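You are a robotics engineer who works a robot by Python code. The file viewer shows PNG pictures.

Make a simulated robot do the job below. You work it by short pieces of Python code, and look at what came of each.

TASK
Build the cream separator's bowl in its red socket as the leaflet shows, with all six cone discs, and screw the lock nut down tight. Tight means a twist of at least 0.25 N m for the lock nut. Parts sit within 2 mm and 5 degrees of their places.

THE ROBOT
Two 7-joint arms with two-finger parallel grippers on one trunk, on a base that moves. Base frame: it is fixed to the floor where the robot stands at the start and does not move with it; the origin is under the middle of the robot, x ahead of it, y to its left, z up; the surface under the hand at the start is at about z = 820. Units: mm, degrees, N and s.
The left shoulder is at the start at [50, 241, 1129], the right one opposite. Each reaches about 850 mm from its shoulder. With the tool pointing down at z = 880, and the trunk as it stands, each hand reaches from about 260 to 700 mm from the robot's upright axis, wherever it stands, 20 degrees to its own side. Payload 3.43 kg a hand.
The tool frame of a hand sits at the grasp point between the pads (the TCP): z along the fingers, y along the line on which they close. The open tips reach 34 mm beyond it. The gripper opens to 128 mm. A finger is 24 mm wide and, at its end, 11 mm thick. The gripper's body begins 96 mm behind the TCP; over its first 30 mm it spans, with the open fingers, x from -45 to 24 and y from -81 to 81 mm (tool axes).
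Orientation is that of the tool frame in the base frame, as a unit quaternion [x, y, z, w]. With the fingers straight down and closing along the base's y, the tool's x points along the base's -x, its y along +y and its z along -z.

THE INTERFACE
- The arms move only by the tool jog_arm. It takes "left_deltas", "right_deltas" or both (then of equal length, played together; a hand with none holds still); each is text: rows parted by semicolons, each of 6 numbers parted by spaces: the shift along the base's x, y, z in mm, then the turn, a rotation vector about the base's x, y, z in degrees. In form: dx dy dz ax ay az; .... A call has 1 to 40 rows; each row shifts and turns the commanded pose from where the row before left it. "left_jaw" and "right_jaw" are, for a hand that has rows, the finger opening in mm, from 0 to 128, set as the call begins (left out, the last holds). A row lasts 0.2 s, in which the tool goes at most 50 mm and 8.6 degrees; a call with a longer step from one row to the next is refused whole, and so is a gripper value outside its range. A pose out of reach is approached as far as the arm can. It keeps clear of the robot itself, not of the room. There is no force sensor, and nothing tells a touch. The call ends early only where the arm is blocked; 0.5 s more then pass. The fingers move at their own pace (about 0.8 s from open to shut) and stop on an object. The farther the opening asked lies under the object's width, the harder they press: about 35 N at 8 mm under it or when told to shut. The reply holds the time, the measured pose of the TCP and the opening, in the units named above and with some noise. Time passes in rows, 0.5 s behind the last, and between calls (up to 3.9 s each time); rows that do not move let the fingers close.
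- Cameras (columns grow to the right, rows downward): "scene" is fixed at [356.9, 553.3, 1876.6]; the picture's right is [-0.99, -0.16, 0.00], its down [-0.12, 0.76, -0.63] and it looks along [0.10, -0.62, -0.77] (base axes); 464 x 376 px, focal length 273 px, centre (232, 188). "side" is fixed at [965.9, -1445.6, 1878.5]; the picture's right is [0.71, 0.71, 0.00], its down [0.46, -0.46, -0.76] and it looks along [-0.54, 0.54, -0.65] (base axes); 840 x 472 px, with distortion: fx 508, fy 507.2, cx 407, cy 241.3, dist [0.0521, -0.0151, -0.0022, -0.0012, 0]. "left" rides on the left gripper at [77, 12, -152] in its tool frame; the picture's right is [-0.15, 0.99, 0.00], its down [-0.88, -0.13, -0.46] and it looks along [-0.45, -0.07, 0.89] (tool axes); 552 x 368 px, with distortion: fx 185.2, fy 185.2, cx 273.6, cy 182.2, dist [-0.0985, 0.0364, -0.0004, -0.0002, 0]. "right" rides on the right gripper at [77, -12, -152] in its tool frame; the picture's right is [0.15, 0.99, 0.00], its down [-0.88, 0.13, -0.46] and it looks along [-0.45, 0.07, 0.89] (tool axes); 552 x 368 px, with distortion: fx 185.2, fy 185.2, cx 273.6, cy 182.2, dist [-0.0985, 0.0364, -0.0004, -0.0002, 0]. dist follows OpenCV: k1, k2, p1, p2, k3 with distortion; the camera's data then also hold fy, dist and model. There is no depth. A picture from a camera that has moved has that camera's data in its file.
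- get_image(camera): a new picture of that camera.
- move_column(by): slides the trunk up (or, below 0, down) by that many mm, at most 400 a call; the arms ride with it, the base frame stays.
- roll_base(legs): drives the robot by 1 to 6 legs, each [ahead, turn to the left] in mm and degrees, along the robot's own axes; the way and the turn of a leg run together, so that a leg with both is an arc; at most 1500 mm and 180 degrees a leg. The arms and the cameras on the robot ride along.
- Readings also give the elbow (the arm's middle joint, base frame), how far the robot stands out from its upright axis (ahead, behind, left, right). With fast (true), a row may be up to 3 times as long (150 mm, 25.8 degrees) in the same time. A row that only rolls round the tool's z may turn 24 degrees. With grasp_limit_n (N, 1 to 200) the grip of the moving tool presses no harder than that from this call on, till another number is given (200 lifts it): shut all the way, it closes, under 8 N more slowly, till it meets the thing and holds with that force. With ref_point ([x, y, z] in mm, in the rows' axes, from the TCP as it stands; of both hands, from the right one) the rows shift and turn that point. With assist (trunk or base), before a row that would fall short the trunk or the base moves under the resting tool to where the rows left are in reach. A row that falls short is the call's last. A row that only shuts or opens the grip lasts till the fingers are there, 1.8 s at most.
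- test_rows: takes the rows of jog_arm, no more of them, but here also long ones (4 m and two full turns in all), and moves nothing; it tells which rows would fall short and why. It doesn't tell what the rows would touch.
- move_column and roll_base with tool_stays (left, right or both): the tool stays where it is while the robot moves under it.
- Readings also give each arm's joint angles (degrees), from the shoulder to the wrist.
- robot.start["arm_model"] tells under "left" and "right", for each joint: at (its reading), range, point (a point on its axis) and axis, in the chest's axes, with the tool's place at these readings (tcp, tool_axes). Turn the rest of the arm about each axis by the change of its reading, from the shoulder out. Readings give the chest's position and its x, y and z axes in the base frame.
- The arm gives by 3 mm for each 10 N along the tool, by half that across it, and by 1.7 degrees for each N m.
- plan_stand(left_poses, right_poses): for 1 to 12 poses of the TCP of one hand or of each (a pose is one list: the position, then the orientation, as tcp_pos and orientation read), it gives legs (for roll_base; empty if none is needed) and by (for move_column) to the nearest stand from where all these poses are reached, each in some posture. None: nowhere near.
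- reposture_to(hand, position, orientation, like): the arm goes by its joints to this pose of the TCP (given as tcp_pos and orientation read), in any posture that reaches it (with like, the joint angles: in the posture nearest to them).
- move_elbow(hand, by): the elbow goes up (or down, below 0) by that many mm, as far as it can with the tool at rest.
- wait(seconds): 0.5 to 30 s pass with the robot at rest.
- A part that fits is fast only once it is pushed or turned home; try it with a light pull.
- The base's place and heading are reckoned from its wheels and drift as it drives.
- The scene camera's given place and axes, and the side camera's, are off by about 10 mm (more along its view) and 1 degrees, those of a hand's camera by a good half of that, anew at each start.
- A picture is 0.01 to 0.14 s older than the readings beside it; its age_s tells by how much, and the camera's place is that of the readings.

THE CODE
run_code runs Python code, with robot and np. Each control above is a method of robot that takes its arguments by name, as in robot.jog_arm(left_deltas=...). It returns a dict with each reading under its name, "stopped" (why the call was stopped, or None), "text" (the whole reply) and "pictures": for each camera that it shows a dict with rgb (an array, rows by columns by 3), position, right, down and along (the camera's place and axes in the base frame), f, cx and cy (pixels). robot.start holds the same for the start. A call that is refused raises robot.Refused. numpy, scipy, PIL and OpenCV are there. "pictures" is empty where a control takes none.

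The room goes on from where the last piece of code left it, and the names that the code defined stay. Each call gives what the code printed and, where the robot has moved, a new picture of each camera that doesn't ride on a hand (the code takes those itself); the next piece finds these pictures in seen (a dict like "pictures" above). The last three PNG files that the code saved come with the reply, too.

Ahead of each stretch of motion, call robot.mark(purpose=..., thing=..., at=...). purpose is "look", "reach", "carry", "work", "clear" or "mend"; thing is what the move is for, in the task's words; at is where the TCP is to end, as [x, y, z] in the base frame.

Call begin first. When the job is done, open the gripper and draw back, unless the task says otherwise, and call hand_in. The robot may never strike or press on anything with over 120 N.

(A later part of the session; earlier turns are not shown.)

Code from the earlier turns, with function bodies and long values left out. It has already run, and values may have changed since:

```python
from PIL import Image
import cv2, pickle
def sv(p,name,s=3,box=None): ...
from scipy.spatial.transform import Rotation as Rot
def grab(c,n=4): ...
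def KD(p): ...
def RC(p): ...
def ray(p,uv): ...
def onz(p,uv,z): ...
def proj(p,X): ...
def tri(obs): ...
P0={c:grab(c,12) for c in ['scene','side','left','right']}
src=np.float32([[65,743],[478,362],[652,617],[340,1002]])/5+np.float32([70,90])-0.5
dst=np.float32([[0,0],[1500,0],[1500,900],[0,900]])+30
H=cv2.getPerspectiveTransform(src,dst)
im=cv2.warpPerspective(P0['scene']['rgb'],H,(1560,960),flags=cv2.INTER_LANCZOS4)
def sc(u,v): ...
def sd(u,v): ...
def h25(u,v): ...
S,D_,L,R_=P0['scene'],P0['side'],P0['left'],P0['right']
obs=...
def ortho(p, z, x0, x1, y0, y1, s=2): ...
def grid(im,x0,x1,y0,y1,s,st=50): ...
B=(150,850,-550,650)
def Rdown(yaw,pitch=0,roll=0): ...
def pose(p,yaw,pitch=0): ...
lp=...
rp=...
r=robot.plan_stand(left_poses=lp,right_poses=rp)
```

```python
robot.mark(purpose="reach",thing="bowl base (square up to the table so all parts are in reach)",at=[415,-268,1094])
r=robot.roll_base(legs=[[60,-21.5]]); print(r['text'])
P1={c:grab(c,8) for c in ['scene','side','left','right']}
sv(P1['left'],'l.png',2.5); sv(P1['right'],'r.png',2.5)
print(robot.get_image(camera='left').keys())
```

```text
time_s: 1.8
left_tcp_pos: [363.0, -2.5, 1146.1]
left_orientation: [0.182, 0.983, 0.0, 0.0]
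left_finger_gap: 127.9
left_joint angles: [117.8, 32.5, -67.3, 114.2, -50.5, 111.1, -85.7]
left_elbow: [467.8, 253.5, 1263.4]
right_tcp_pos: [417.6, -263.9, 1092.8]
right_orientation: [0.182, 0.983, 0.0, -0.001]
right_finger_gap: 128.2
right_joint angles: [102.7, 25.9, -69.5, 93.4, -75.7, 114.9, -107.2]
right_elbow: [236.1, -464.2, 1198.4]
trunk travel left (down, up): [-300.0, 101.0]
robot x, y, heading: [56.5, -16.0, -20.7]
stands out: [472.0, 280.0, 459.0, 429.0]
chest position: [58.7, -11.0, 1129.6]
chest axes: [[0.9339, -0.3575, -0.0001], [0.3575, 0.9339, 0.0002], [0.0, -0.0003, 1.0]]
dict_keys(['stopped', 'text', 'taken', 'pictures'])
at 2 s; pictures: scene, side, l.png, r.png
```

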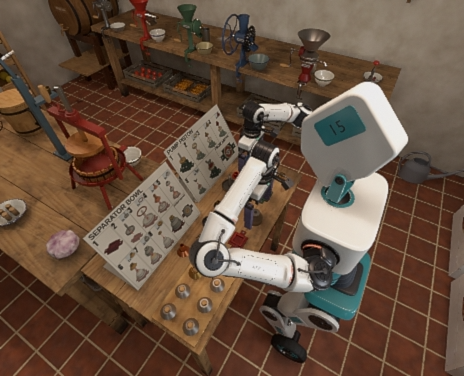

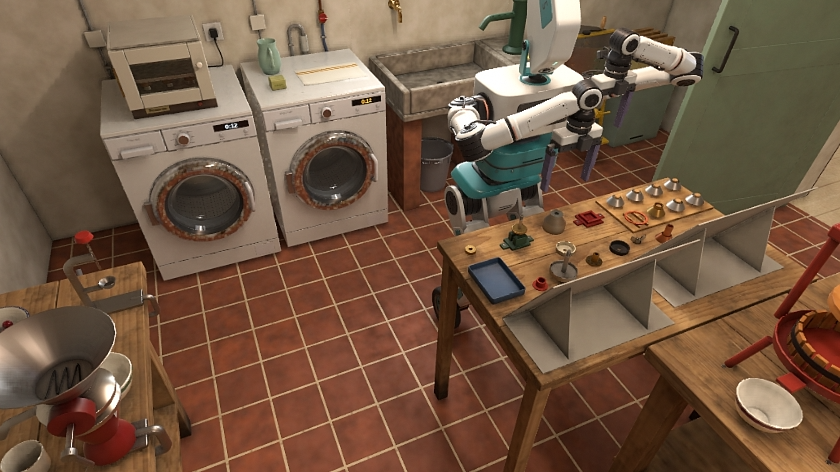

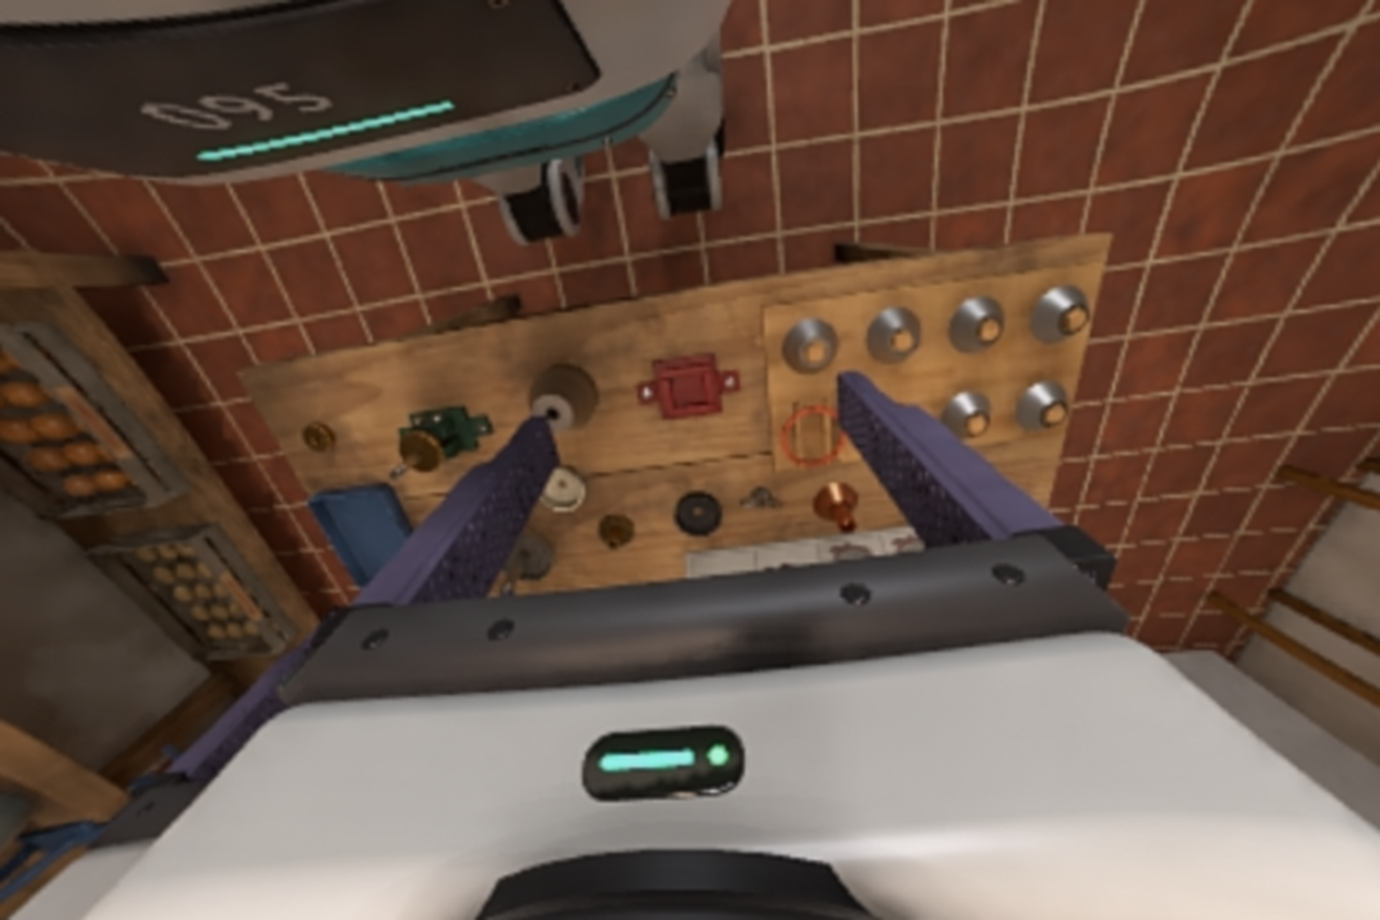

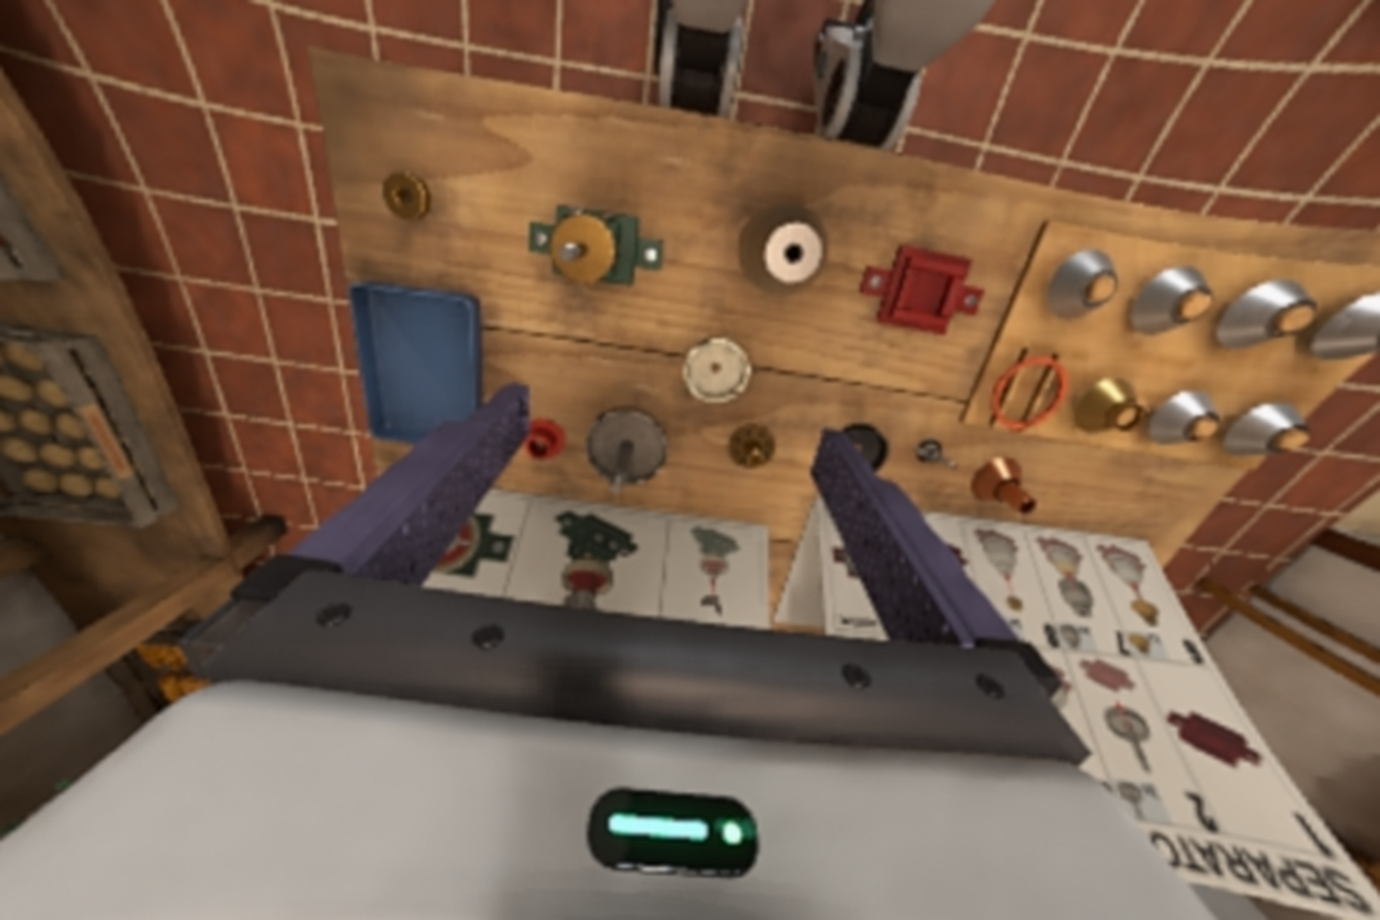

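```python
rr=[robot.get_image(camera='right') for i in range(10)]
print(rr[0]['text'],rr[0]['taken'])
np.set_printoptions(precision=4)
for q in rr[:5]:
    p=q['pictures']['right']; print(p['position'],p['right'],p['down'],p['along'],p['age_s'])
np.set_printoptions(precision=2)
print(np.std([q['pictures']['right']['rgb'].astype(float) for q in rr],0).mean())
for h in ['left','right']:
    Rt=Rot.from_quat(r[h+'_orientation']); p=P1[h]
    print(h,Rt.inv().apply(p['position']-r[h+'_tcp_pos'])); 
    with np.printoptions(precision=4): print(RC(p)@Rt.as_matrix())
print(r['left_orientation'],r['left_tcp_pos'])
```

```text
taken 
[ 342.2 -247.  1245.9] [ 0.2198  0.9756 -0.0013] [ 0.8691 -0.1952  0.4544] [ 0.4431 -0.1011 -0.8908] 0.045
[ 342.2 -247.  1245.9] [ 0.2198  0.9756 -0.0013] [ 0.8691 -0.1952  0.4544] [ 0.4431 -0.1011 -0.8908] 0.045
[ 342.2 -247.  1245.9] [ 0.2198  0.9756 -0.0013] [ 0.8691 -0.1952  0.4544] [ 0.4431 -0.1011 -0.8908] 0.045
[ 342.2 -247.  1245.9] [ 0.2198  0.9756 -0.0013] [ 0.8691 -0.1952  0.4544] [ 0.4431 -0.1011 -0.8908] 0.045
[ 342.2 -247.  1245.9] [ 0.2198  0.9756 -0.0013] [ 0.8691 -0.1952  0.4544] [ 0.4431 -0.1011 -0.8908] 0.045
4.523003057640766
left [  78.77   12.42 -152.9 ]
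[[-0.1453  0.9894 -0.0003]
 [-0.8812 -0.1296 -0.4547]
 [-0.4499 -0.0658  0.8906]]
right [  76.75  -11.27 -152.95]
[[ 0.144   0.9896  0.0013]
 [-0.8805  0.1287 -0.4562]
 [-0.4516  0.0646  0.8899]]
[0.182, 0.983, 0.0, 0.0] [363.0, -2.5, 1146.1]
at 2 s; pictures: none, as the robot has not moved
```

```python
lib = r'''
import numpy as np, cv2, pickle
from PIL import Image
from scipy.spatial.transform import Rotation as Rot
from scipy.optimize import least_squares
from scipy.sparse import lil_matrix
YAW0=-21.0
RW=Rot.from_euler('z',YAW0,degrees=True)   # table frame -> base frame
RWm=RW.as_matrix()
def toT(v): return np.asarray(v,float)@RWm
def toB(v): return np.asarray(v,float)@RWm.T
def KD(p):
    K=np.array([[p['f'],0,p['cx']],[0,p.get('fy',p['f']),p['cy']],[0,0,1.]]); D=np.array(p.get('dist',np.zeros(5)),float)
    return K,D
def mkview(name,c,p,stand=1):
    R=np.array([p['right'],p['down'],p['along']]); u,s,vt=np.linalg.svd(R); R=u@vt
    K,D=KD(p)
    v=dict(name=name,cam=c,rgb=p['rgb'],K=K,D=D,R0=R@RWm,t0=toT(p['position']),stand=stand)
    v['R']=v['R0'].copy(); v['t']=v['t0'].copy()
    return v
def pcam(v,c):
    K,D=v['K'],v['D']
    x=c[:,:2]/c[:,2:]; r2=(x**2).sum(1)
    k=1+D[0]*r2+D[1]*r2**2+D[4]*r2**3
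    xd=x[:,0]*k+2*D[2]*x[:,0]*x[:,1]+D[3]*(r2+2*x[:,0]**2)
    yd=x[:,1]*k+D[2]*(r2+2*x[:,1]**2)+2*D[3]*x[:,0]*x[:,1]
    return np.c_[K[0,0]*xd+K[0,2],K[1,1]*yd+K[1,2]]
def proj(v,X):
    X=np.array(X,float).reshape(-1,3)
    return pcam(v,(X-v['t'])@v['R'].T).squeeze()
def raycam(v,uv):
    x=cv2.undistortPointsIter(np.array(uv,float).reshape(-1,1,2),v['K'],v['D'],None,None,(cv2.TERM_CRITERIA_COUNT|cv2.TERM_CRITERIA_EPS,100,1e-9)).reshape(-1,2)
    d=np.c_[x,np.ones(len(x))]
    return d/np.linalg.norm(d,axis=1,keepdims=True)
def ray(v,uv): return raycam(v,uv)@v['R']
def onz(v,uv,z):
    d=ray(v,uv); o=v['t']; t=(z-o[2])/d[:,2]
    return (o+d*t[:,None]).squeeze()
def tri(obs):
    A=np.zeros((3,3));b=np.zeros(3)
    for p,uv in obs:
        d=ray(p,uv)[0]; M=np.eye(3)-np.outer(d,d); A+=M; b+=M@p['t']
    X=np.linalg.solve(A,b)
    return X,np.array([proj(p,X)-np.array(uv) for p,uv in obs])
def ortho(v,z,x0,x1,y0,y1,s=2,img=None,interp=cv2.INTER_CUBIC):
    xs=x1-np.arange(int((x1-x0)*s))/s; ys=y1-np.arange(int((y1-y0)*s))/s
    Y,X=np.meshgrid(ys,xs)
    Pw=np.c_[X.ravel(),Y.ravel(),np.full(X.size,z)]
    c=(Pw-v['t'])@v['R'].T
    uv=pcam(v,c).astype(np.float32); uv[c[:,2]<1]=-100
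    return cv2.remap(v['rgb'] if img is None else img,uv[:,0].reshape(X.shape),uv[:,1].reshape(X.shape),interp)
def grid(im,x0,x1,y0,y1,s,st=50):
    im=im.copy()
    for x in range(int(np.ceil(x0/st)*st),int(x1),st):
        v=int((x1-x)*s); cv2.putText(im,str(x),(2,v+4),0,.45,(0,255,255),1)
        for y in range(int(np.ceil(y0/st)*st),int(y1),st):
            cv2.drawMarker(im,(int((y1-y)*s),v),(0,255,255),cv2.MARKER_CROSS,5)
    for y in range(int(np.ceil(y0/st)*st),int(y1),st):
        u=int((y1-y)*s); cv2.putText(im,str(y),(u-14,14),0,.45,(0,255,255),1)
    return im
def crop(v,box=None,s=4,curves=(),pts=(),gain=1.0,ticks=True,gamma=1.0):
    img=v['rgb']
    if box is None: box=(0,0,img.shape[1],img.shape[0])
    box=[int(round(b)) for b in box]
    im=Image.fromarray(img).crop(box); im=np.array(im.resize((int(im.width*s),int(im.height*s)),Image.BICUBIC))
    im=np.clip(255*(im*gain/255.)**gamma,0,255).astype(np.uint8)
    f=lambda uv:((np.array(uv).reshape(-1,2)-box[:2]+.5)*s-.5)
    cols=[(0,255,0),(0,255,255),(255,0,255),(255,255,0),(80,120,255),(255,255,255)]
    for i,cu in enumerate(curves):
        for q in f(cu): cv2.circle(im,(int(round(q[0])),int(round(q[1]))),1,cols[i%6],-1)
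    for q in f(pts) if len(pts) else []: cv2.drawMarker(im,(int(round(q[0])),int(round(q[1]))),(0,255,0),cv2.MARKER_CROSS,9)
    if ticks:
        st=10 if s>=5 else (20 if s>=3 else 50)
        for u in range(-(-box[0]//st)*st,box[2],st):
            x=int(f([u,0])[0,0]); cv2.line(im,(x,0),(x,8),(255,255,0),1); cv2.putText(im,str(u),(x-12,20),0,.4,(255,255,0),1)
        for w in range(-(-box[1]//st)*st,box[3],st):
            y=int(f([0,w])[0,1]); cv2.line(im,(0,y),(8,y),(255,255,0),1); cv2.putText(im,str(w),(10,y+4),0,.4,(255,255,0),1)
    return im
def save(im,name): Image.fromarray(im).save(name)
def tile(ims,cols):
    h=max(i.shape[0] for i in ims); w=max(i.shape[1] for i in ims); rows=-(-len(ims)//cols)
    o=np.zeros((rows*h,cols*w,3),np.uint8)
    for k,i in enumerate(ims): o[k//cols*h:k//cols*h+i.shape[0],k%cols*w:k%cols*w+i.shape[1]]=i
    return o
def circ(c,r,n=60):
    a=np.linspace(0,2*np.pi,n,endpoint=False); return np.array(c,float)+np.c_[r*np.cos(a),r*np.sin(a),0*a]
'''
open('lib.py','w').write(lib); exec(lib)
V={}
for c in ['scene','side']: V[c]=mkview(c,c,P0[c],stand=1)
for c in ['left','right']:
    V[c[0].upper()+'0']=mkview(c[0].upper()+'0',c,P0[c],stand=0)
    V[c[0].upper()+'1']=mkview(c[0].upper()+'1',c,P1[c],stand=1)
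def snap(name,c,n=10):
    V[name]=mkview(name,c,grab(c,n)); 
    if 'CAL' in globals(): applycal(V[name])
    return V[name]
B=(250,750,-450,650)
save(tile([grid(ortho(V[k],815,*B,1.3),*B,1.3) for k in ['L1','R1']],1),'o1.png')
save(crop(V['L1'],(200,220,440,368)if 0 else (90,90,450,240),4),'l.png')
save(crop(V['R1'],(120,20,552,230),3.5),'r.png')
```

```text
at 2 s; pictures: o1.png, l.png, r.png
```

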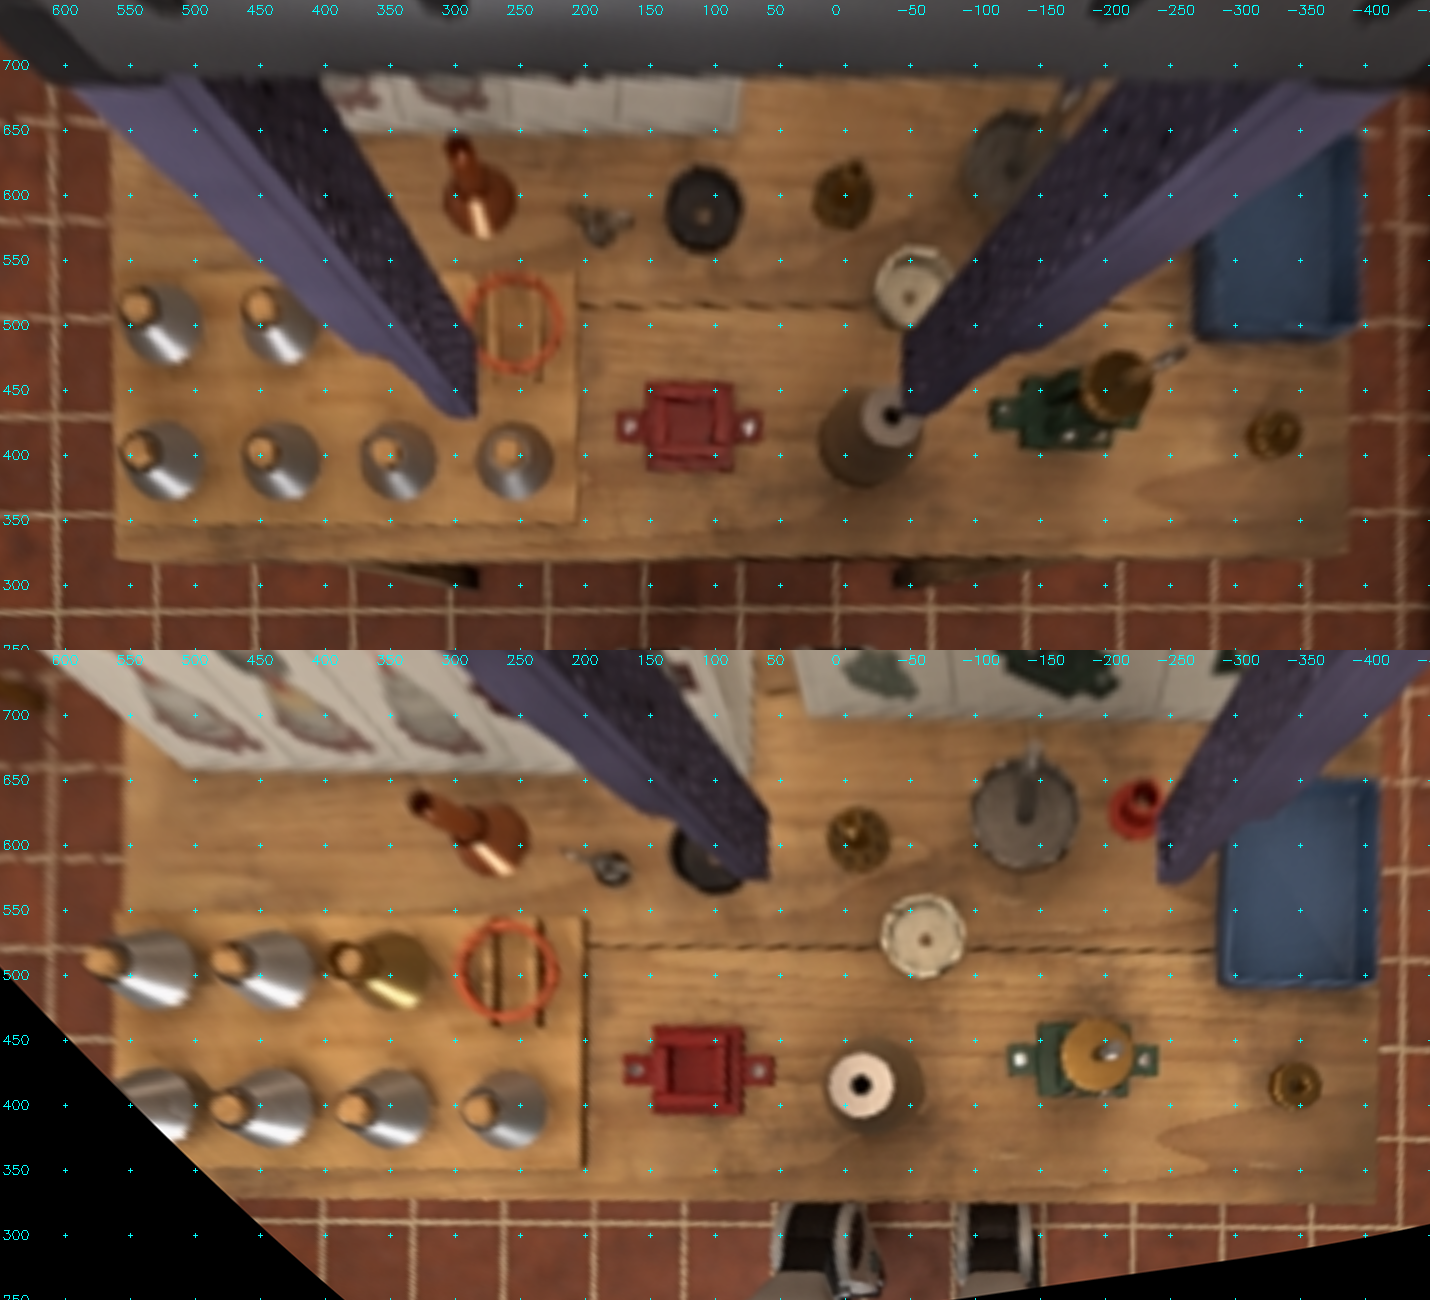

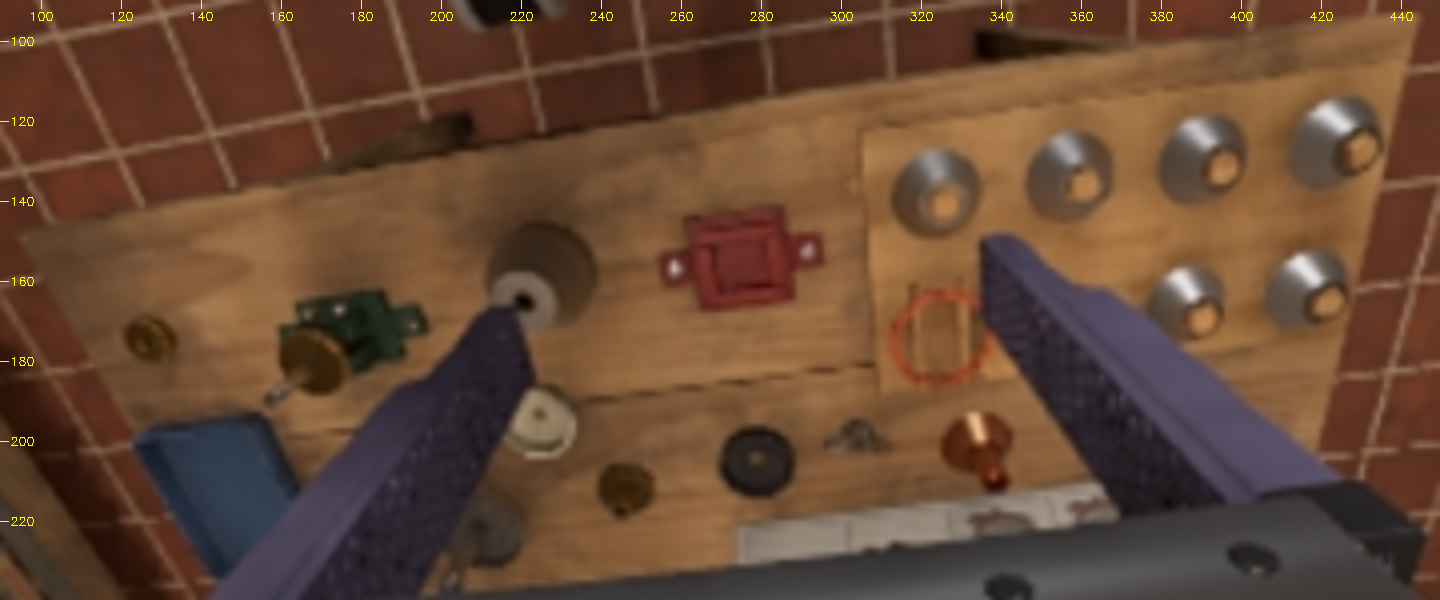

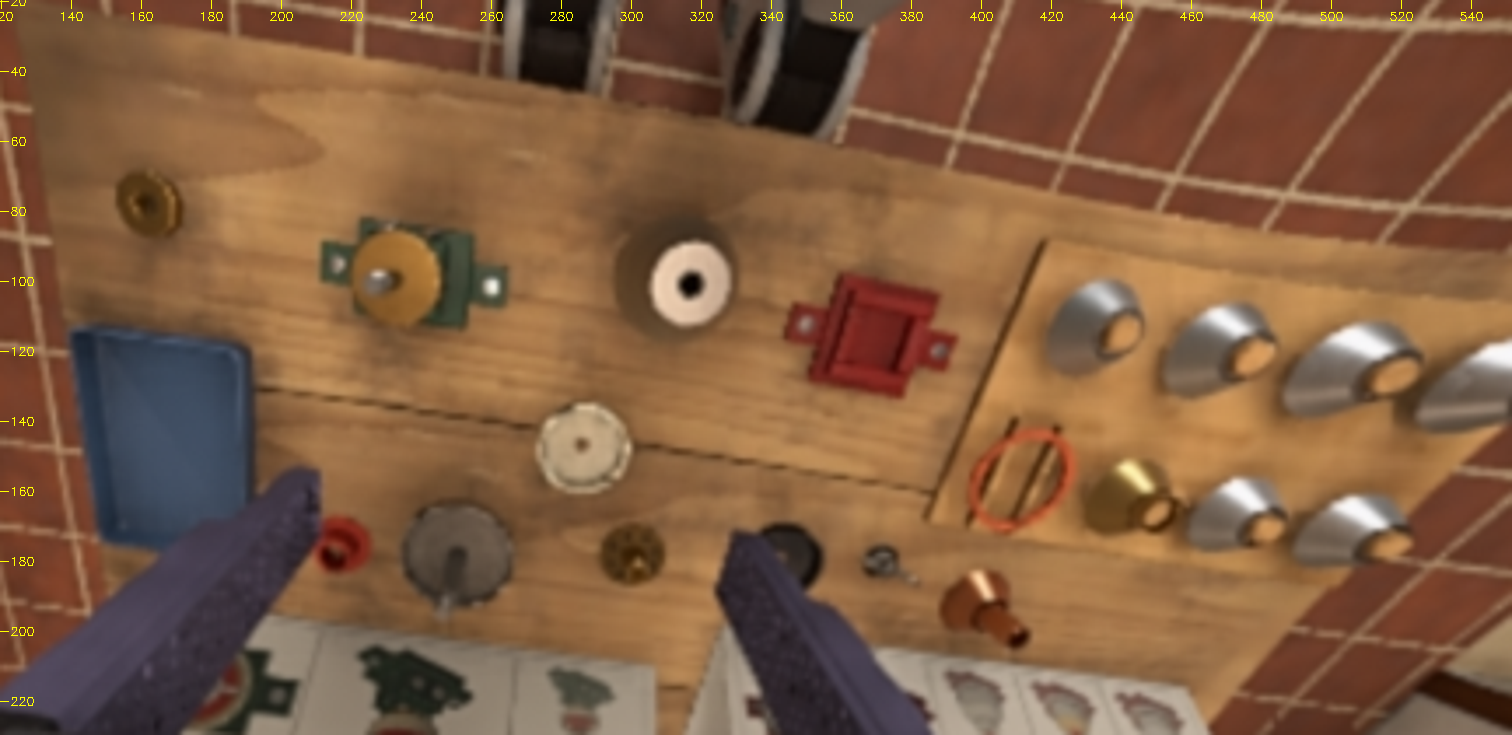

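```python
ba = r'''
CAMS=['left','right','scene','side']
CAL={c:np.zeros(6) for c in CAMS}; CAL['stand']=np.zeros(3); CAL['zt']=np.array([815.]); CAL['floor']=np.array([0.,0,0,200.])
DV={}
def posed(v,cal,dv=None):
    c=cal[v['cam']]
    R=Rot.from_rotvec(np.radians(c[:3])).as_matrix()@v['R0']; t=v['t0']+c[3:]@v['R0']
    if dv is not None:
        R=R@Rot.from_rotvec(np.radians(dv[:3])).as_matrix(); t=t+dv[3:]
    if v['stand']==0:
        s=cal['stand']; Q=Rot.from_euler('z',s[2],degrees=True).as_matrix()
        R=R@Q.T; t=Q@t+np.array([s[0],s[1],0])
    return R,t
def applycal(v):
    v['R'],v['t']=posed(v,CAL,DV.get(v['name']))
OBS={}   # name -> list of (view,uv,sigma)
FLO={}   # view -> (uv array, axis array, index array)
EXTRA=[]
def runBA(verbose=True,nfev=30):
    names=[k for k in OBS if len(OBS[k])>=2]
    hv=[k for k in V if V[k]['cam'] in('left','right') and (k in FLO or any(o[0]==k for n in names for o in OBS[n]))]
    idx={};x0=[]
    def add(k,val):
        idx[k]=np.arange(len(x0),len(x0)+len(val)); x0.extend(val)
    for k in CAL: add(k,CAL[k])
    for k in hv: add('dv'+k,DV.get(k,np.zeros(6)))
    x0=np.array(x0,float)
    byv={}
    for i,n in enumerate(names):
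        for (k,uv,s) in OBS[n]: byv.setdefault(k,[]).append((i,uv[0],uv[1],s))
    byv={k:np.array(a) for k,a in byv.items()}
    rc={k:raycam(V[k],a[:,1:3]) for k,a in byv.items()}
    rf={k:raycam(V[k],f[0]) for k,f in FLO.items()}
    plane=np.array([n.startswith('T_') for n in names])
    out={}
    def res(x):
        cal={k:x[idx[k]] for k in CAL}; ps={}
        for k in set(byv)|set(FLO): ps[k]=posed(V[k],cal,x[idx['dv'+k]] if 'dv'+k in idx else None)
        A=np.zeros((len(names),3,3)); b=np.zeros((len(names),3))
        for k,a in byv.items():
            R,t=ps[k]; d=rc[k]@R; M=np.eye(3)-d[:,:,None]*d[:,None,:]
            w=(V[k]['K'][0,0]/(abs(t[2]-820)/np.abs(d[:,2]))/a[:,3])**2
            M=M*w[:,None,None]; ii=a[:,0].astype(int); np.add.at(A,ii,M); np.add.at(b,ii,M@t)
        A[plane,2,2]+=1e4; b[plane,2]+=1e4*cal['zt'][0]
        X=np.linalg.solve(A,b[:,:,None])[:,:,0]; out['X']=X
        r=[]
        for k,a in byv.items():
            R,t=ps[k]; e=pcam(V[k],(X[a[:,0].astype(int)]-t)@R.T)-a[:,1:3]; out['e'+k]=e
            e=(e/a[:,3:]); nn=np.linalg.norm(e,axis=1,keepdims=True)+1e-9
            r.append((e*np.sqrt(4*np.log1p(nn**2/4))/nn).ravel())
        fl=cal['floor']; ca,sa=np.cos(np.radians(fl[2])),np.sin(np.radians(fl[2]))
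        for k,f in FLO.items():
            R,t=ps[k]; d=rf[k]@R; Pw=t+d*(-t[2]/d[:,2])[:,None]
            g=np.c_[Pw[:,0]*ca+Pw[:,1]*sa-fl[0],-Pw[:,0]*sa+Pw[:,1]*ca-fl[1]]
            e=(g[np.arange(len(g)),f[1]]-f[2]*fl[3])/f[3]; out['f'+k]=e
            e=e/0.6; r.append(np.sign(e)*np.sqrt(np.log1p(e**2)))
        for c in CAMS:
            s=[.8]*3+[5.]*3 if c in('left','right') else [1.]*3+[12.]*3
            r.append(cal[c]/s)
        r.append(cal['stand']/[4,4,.7]); r.append((cal['zt']-818)/20); r.append((cal['floor']-CAL['floor'])/100)
        for k in hv: r.append(x[idx['dv'+k]]/([.08]*3+[.6]*3))
        for f in EXTRA: r.append(f(cal))
        return np.concatenate(r)
    s=least_squares(res,x0,max_nfev=nfev,x_scale='jac'); res(s.x)
    for k in CAL: CAL[k]=s.x[idx[k]]
    for k in hv: DV[k]=s.x[idx['dv'+k]]
    for v in V.values(): applycal(v)
    global LM,OUT,BYV
    LM=dict(zip(names,out['X'])); OUT=out; BYV=(names,byv)
    if verbose:
        sd=np.sqrt(np.diag(np.linalg.inv(s.jac.T@s.jac)))
        for k in CAL: print(k,CAL[k],'+-',sd[idx[k]])
        print({k:(len(byv[k]),round(float(np.median(np.linalg.norm(out['e'+k],axis=1))),2)) for k in byv})
        print({k:(len(out['f'+k]),round(float(np.median(abs(out['f'+k]))),2)) for k in FLO})
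'''
open('ba.py','w').write(ba); exec(ba)
nm={id(S):'scene',id(D_):'side',id(L):'L0',id(R_):'R0'}
for k,o in obs.items(): OBS[k]=[(nm[id(p)],uv,.6) for p,uv in o]
def addo(view,box,s,d,sig=.5):
    for k,(x,y) in d.items():
        OBS.setdefault(k,[]); OBS[k]=[o for o in OBS[k] if o[0]!=view]+[(view,((x+.5)/s-.5+box[0],(y+.5)/s-.5+box[1]),sig)]
addo('L1',(90,90),4,dict(hoodtop=(524,302),nut=(148,338),screwR=(675,268),screwL=(809,250),peg1=(945,203),peg2=(1083,185),peg3=(1222,168),peg4=(1358,150),peg5=(1203,315),peg6=(1326,300),white=(540,414),black=(759,459),disttop=(995,480),pumptop=(272,398)))
addo('R1',(120,20),3.5,dict(hoodtop=(690,284),nut=(147,202),screwR=(805,325),screwL=(940,351),peg1=(1121,333),peg2=(1254,356),peg3=(1394,378),peg5=(1267,528),peg6=(1390,545),peg7=(1156,513),white=(582,445),disttop=(1018,636),pumptop=(373,281),spindletop=(444,606)))
runBA()
for k in LM: print(k,LM[k])
B=(-800,1400,-1200,1800)
save(tile([grid(ortho(V[k],0,*B,.25),*B,.25,200) for k in ['L1','R1','L0','scene']],2),'o1.png')
```

```text
left [ 0.13  0.77 -0.13 -2.77  4.03 -0.52] +- [0.37 0.33 0.34 3.54 3.79 3.45]
right [ 0.33  0.38  0.33  4.71 -4.08  1.18] +- [0.36 0.3  0.33 3.37 3.58 3.55]
scene [-1.1   0.33 -0.11 -0.85 -5.43 -0.13] +- [0.45 0.43 0.45 8.99 9.52 7.98]
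side [ 0.35 -0.    0.83 -0.19  3.51 -3.59] +- [ 0.36  0.32  0.44  9.26  9.57 10.39]
stand [-0.12  0.72  0.09] +- [1.81 2.01 0.12]
zt [818.] +- [20.]
floor [  0.  -0.  -0. 200.] +- [100. 100. 100. 100.]
{'scene': (15, 0.4), 'side': (17, 0.25), 'L0': (11, 0.41), 'R0': (14, 0.32), 'L1': (14, 0.22), 'R1': (14, 0.26)}
{}
hoodtop [413.17 -25.04 874.29]
nut [ 413.14 -338.91  825.92]
screwL [424.84 157.85 817.92]
screwR [424.6   64.43 818.21]
spindletop [ 609.12 -134.14  908.48]
disttop [599.63 269.79 867.09]
peg1 [395.05 241.76 852.62]
peg2 [395.53 327.7  853.51]
peg3 [396.32 413.71 853.79]
peg4 [396.74 499.12 854.59]
peg5 [495.76 413.28 854.56]
peg6 [496.97 498.67 854.33]
peg7 [496.65 327.32 857.34]
ring [497.71 240.62 833.44]
white [524.96 -60.7  816.7 ]
black [588.55  97.92 818.24]
pumptop [ 432.11 -180.36  923.7 ]
at 2 s; pictures: o1.png
```

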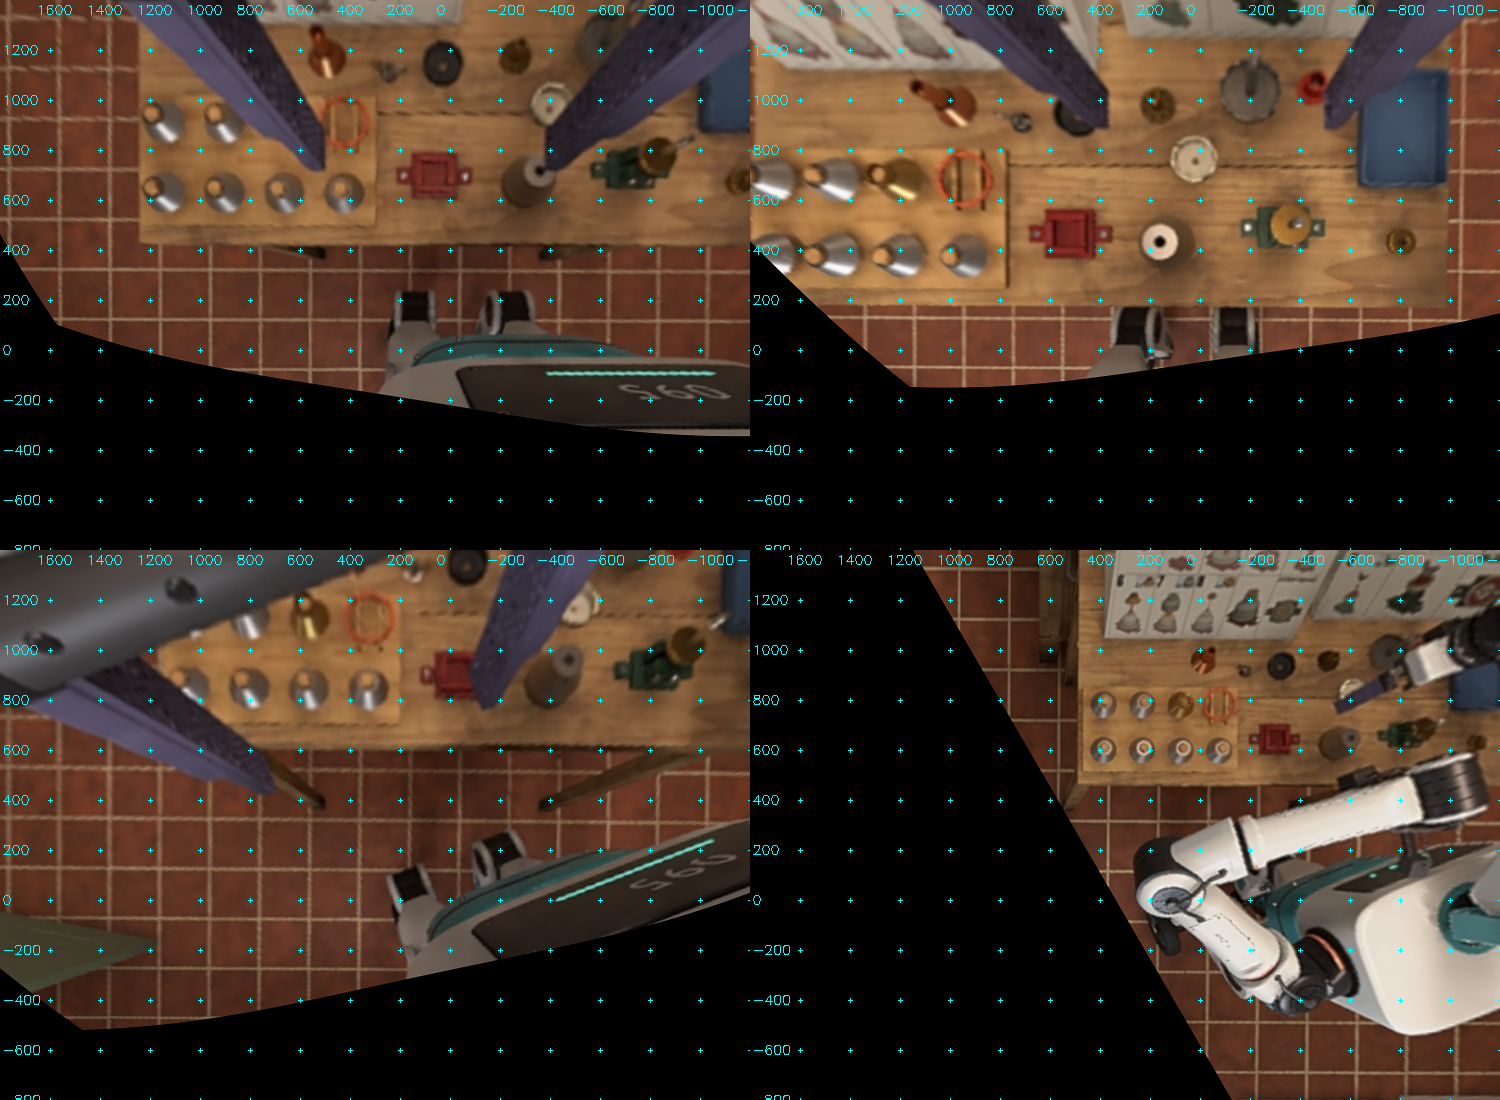

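```python
auto = r'''
from scipy.ndimage import map_coordinates, gaussian_filter
def samp(img,uv):
    sh=uv.shape[:-1]; u=uv.reshape(-1,2)
    if img.ndim==2: return map_coordinates(img,[u[:,1],u[:,0]],order=1,mode='nearest').reshape(sh)
    return np.stack([map_coordinates(img[...,i],[u[:,1],u[:,0]],order=1,mode='nearest') for i in range(img.shape[2])],-1).reshape(*sh,-1)
def floorobs(k,rng=4.5):
    v=V[k]; img=v['rgb'].astype(np.float32); H,W=img.shape[:2]
    fl=CAL['floor']; ca,sa=np.cos(np.radians(fl[2])),np.sin(np.radians(fl[2]))
    def w(g): g=g+fl[:2]; return np.c_[g[:,0]*ca-g[:,1]*sa,g[:,0]*sa+g[:,1]*ca,np.zeros(len(g))]
    G=[];ax=[];ix=[]
    for a in (0,1):
        for i in range(-12,13):
            for j in range(-12,13):
                for f in (.3,.5,.7):
                    g=[0,0]; g[a]=i*fl[3]; g[1-a]=(j+f)*fl[3]; G.append(g); ax.append(a); ix.append(i)
    G=np.array(G);ax=np.array(ax);ix=np.array(ix); E=np.eye(2)
    X=w(G); c=(X-v['t'])@v['R'].T; ok=(c[:,2]>100)&(np.hypot(c[:,0],c[:,1])<1.75*c[:,2])
    G,ax,ix,X=G[ok],ax[ok],ix[ok],X[ok]
    uv=proj(v,X); al=proj(v,w(G+E[1-ax]))-uv; ac=proj(v,w(G+E[ax]))-uv
    la=np.linalg.norm(al,axis=1,keepdims=True); al/=la; n=np.c_[-al[:,1],al[:,0]]
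    mmpp=1/np.abs((ac*n).sum(1))
    ok=(uv[:,0]>8)&(uv[:,0]<W-8)&(uv[:,1]>8)&(uv[:,1]<H-8)&(mmpp<13)
    uv,al,n,ax,ix,mmpp=uv[ok],al[ok],n[ok],ax[ok],ix[ok],mmpp[ok]
    s=np.arange(-rng-3,rng+3.01,.25); tt=np.arange(-2.5,2.6,1)
    pr=samp(img,uv[:,None,None,:]+s[None,:,None,None]*n[:,None,None,:]+tt[None,None,:,None]*al[:,None,None,:]).mean(2)
    o=[]
    for q in range(len(uv)):
        g=pr[q,:,1]; j=12+np.argmax(g[12:-12]); l,r_=pr[q,j-12],pr[q,j+12]
        if min(l[0]/(l[1]+1),r_[0]/(r_[1]+1))<1.62 or g[j]<1.3*max(l[1],r_[1]) or abs(l[1]-r_[1])>.2*(g[j]-l[1])+2: continue
        ww=np.clip(g[j-12:j+13]-np.linspace(l[1],r_[1],25),0,None); ww=np.clip(ww-.25*ww.max(),0,None)
        o.append((*(uv[q]+n[q]*(ww*s[j-12:j+13]).sum()/ww.sum()),ax[q],ix[q],mmpp[q]))
    if len(o)>8:
        o=np.array(o); FLO[k]=(o[:,:2],o[:,2].astype(int),o[:,3],o[:,4])
    return len(o)
'''
open('auto.py','w').write(auto); exec(auto)
CAL['floor']=np.array([125.,-30,0,200])
for it in range(2):
    print([floorobs(k) for k in V])
    runBA(verbose=it==1)
for k in LM: print(k,LM[k])
save(tile([crop(V[k],None,1.4,pts=FLO[k][0]) for k in ['L1','R1','L0','R0']],2),'o1.png')
```

```text
[172, 374, 338, 329, 195, 168]
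[177, 375, 338, 326, 202, 175]
left [-0.29  1.05 -0.15 -2.25  5.28 -2.02] +- [0.07 0.15 0.27 3.25 3.09 3.13]
right [-0.19  0.26  0.14  4.17 -4.12 -1.59] +- [0.06 0.15 0.27 3.17 3.13 2.88]
scene [-1.14  0.08  0.03 -1.22 -3.94 14.11] +- [0.06 0.19 0.23 4.87 3.34 4.79]
side [0.04 0.27 0.66 5.62 3.45 0.56] +- [0.03 0.23 0.19 7.81 3.09 5.94]
stand [0.37 0.51 0.26] +- [1.49 1.46 0.08]
zt [818.] +- [20.]
floor [110.33 -39.63  -0.39 199.35] +- [3.28 3.74 0.3  0.45]
{'scene': (15, 0.37), 'side': (17, 0.28), 'L0': (11, 0.71), 'R0': (14, 0.31), 'L1': (14, 0.27), 'R1': (14, 0.41)}
{'scene': (177, 0.05), 'side': (375, 0.06), 'L0': (338, 0.05), 'L1': (326, 0.07), 'R0': (202, 0.05), 'R1': (175, 0.1)}
hoodtop [408.6  -25.4  878.95]
nut [ 407.88 -337.38  831.16]
screwL [419.7  155.98 823.43]
screwR [419.49  63.25 823.75]
spindletop [ 602.93 -134.    912.03]
disttop [593.2  266.26 871.35]
peg1 [390.43 239.14 858.3 ]
peg2 [390.89 323.92 859.49]
peg3 [391.66 408.58 860.03]
peg4 [392.01 492.57 860.48]
peg5 [490.39 407.6  860.62]
peg6 [491.48 491.56 860.41]
peg7 [490.84 323.83 862.22]
ring [491.25 238.03 838.11]
white [518.9  -61.07 821.41]
black [581.85  96.41 822.38]
pumptop [ 427.66 -179.71  928.14]
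at 2 s; pictures: o1.png
```

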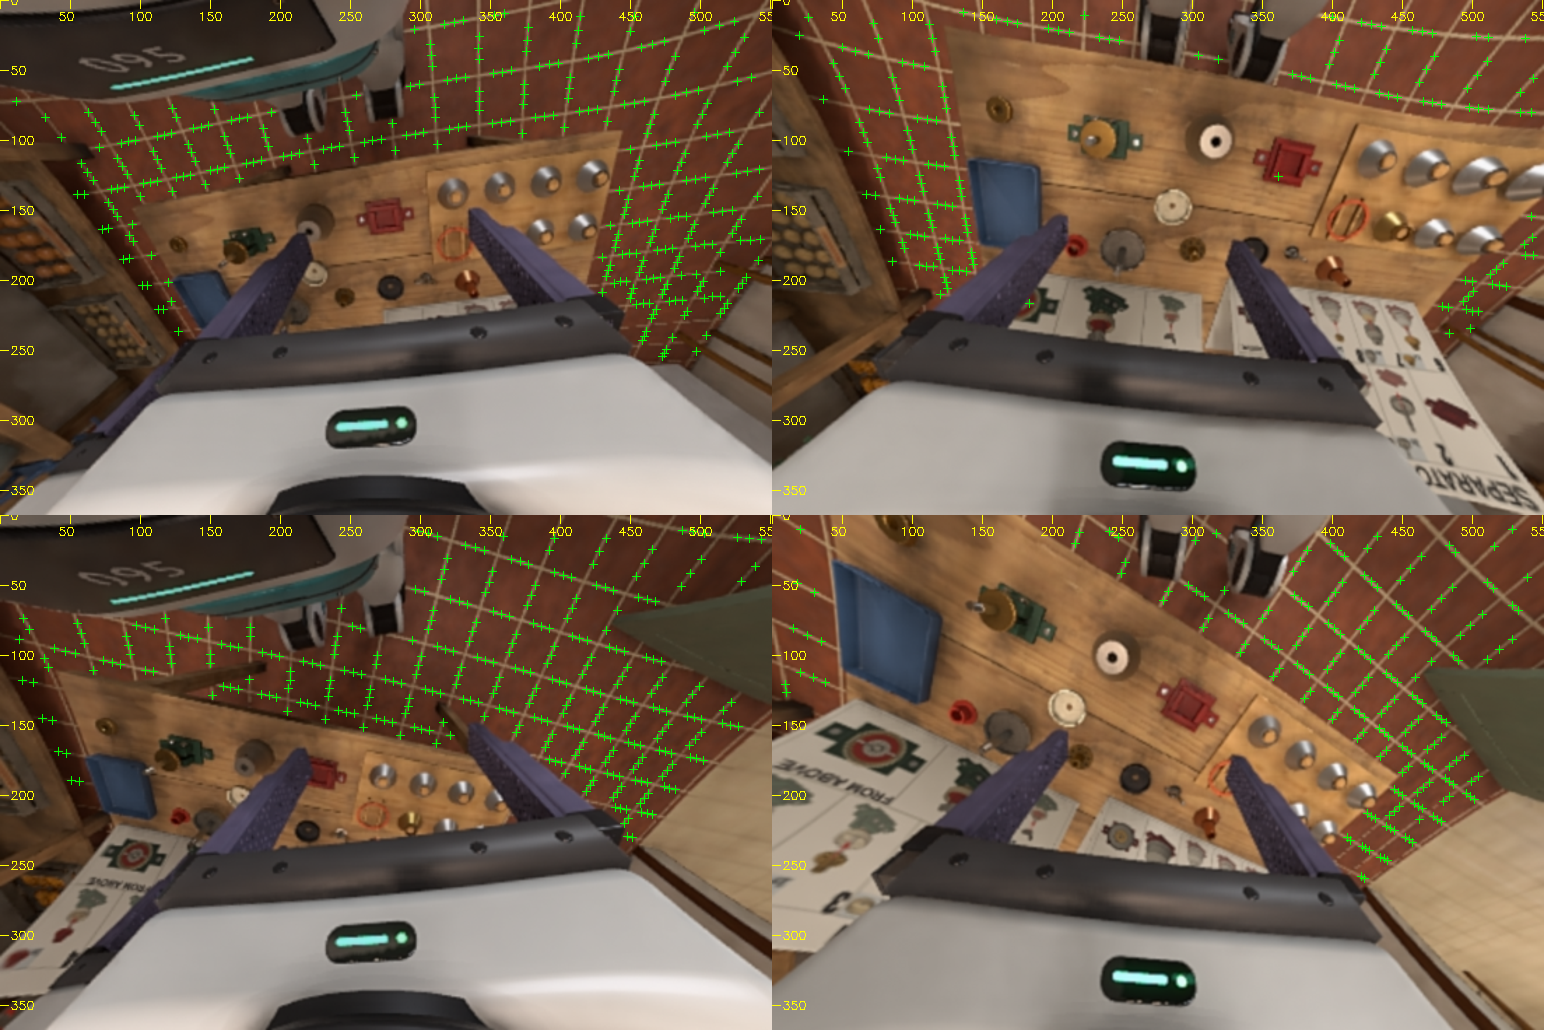

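```python
def nominal(h):
    sg=1 if h=='left' else -1
    al=np.array([-.4505,-.0665*sg,.8903]); al/=np.linalg.norm(al)
    ri=np.array([-.1461*sg,.9893,0]); ri-=al*(ri@al); ri/=np.linalg.norm(ri)
    return np.array([ri,np.cross(al,ri),al]),np.array([77.3,11.6*sg,-152.3])
NOM={h:nominal(h) for h in ['left','right']}
def toolview(v,cal=None):
    c=(cal or CAL)[v['cam']]; R0,t0=NOM[v['cam']]
    w=dict(v); w['R']=Rot.from_rotvec(np.radians(c[:3])).as_matrix()@R0; w['t']=t0+c[3:]@R0
    return w
def toolpose(v):
    w=toolview(v); Rt=v['R'].T@w['R']; return Rt, v['t']-Rt@w['t']
ims=[]
for k in ['L1','R1']:
    w=toolview(V[k]); print(w['t'])
    for sg in (-1,1):
        c=proj(w,[0,64*sg,20])
        cur=[proj(w,np.c_[np.full(25,x),np.full(25,64*sg),np.linspace(-60,34,25)]) for x in (12,-12)]+[proj(w,np.c_[np.linspace(-12,12,7),np.full(7,64*sg),np.full(7,34)])]
        ims.append(crop(V[k],(c[0]-40,c[1]-25,c[0]+40,c[1]+35),9,curves=cur,gamma=.7))
save(tile(ims,2),'o1.png')
save(tile([crop(V[k],(100,200,460,300),4,gamma=.7) for k in ['L1','R1']],1),'o2.png')
```

```text
[  73.89    8.82 -156.51]
[  82.26   -8.11 -151.84]
at 2 s; pictures: o1.png, o2.png
```

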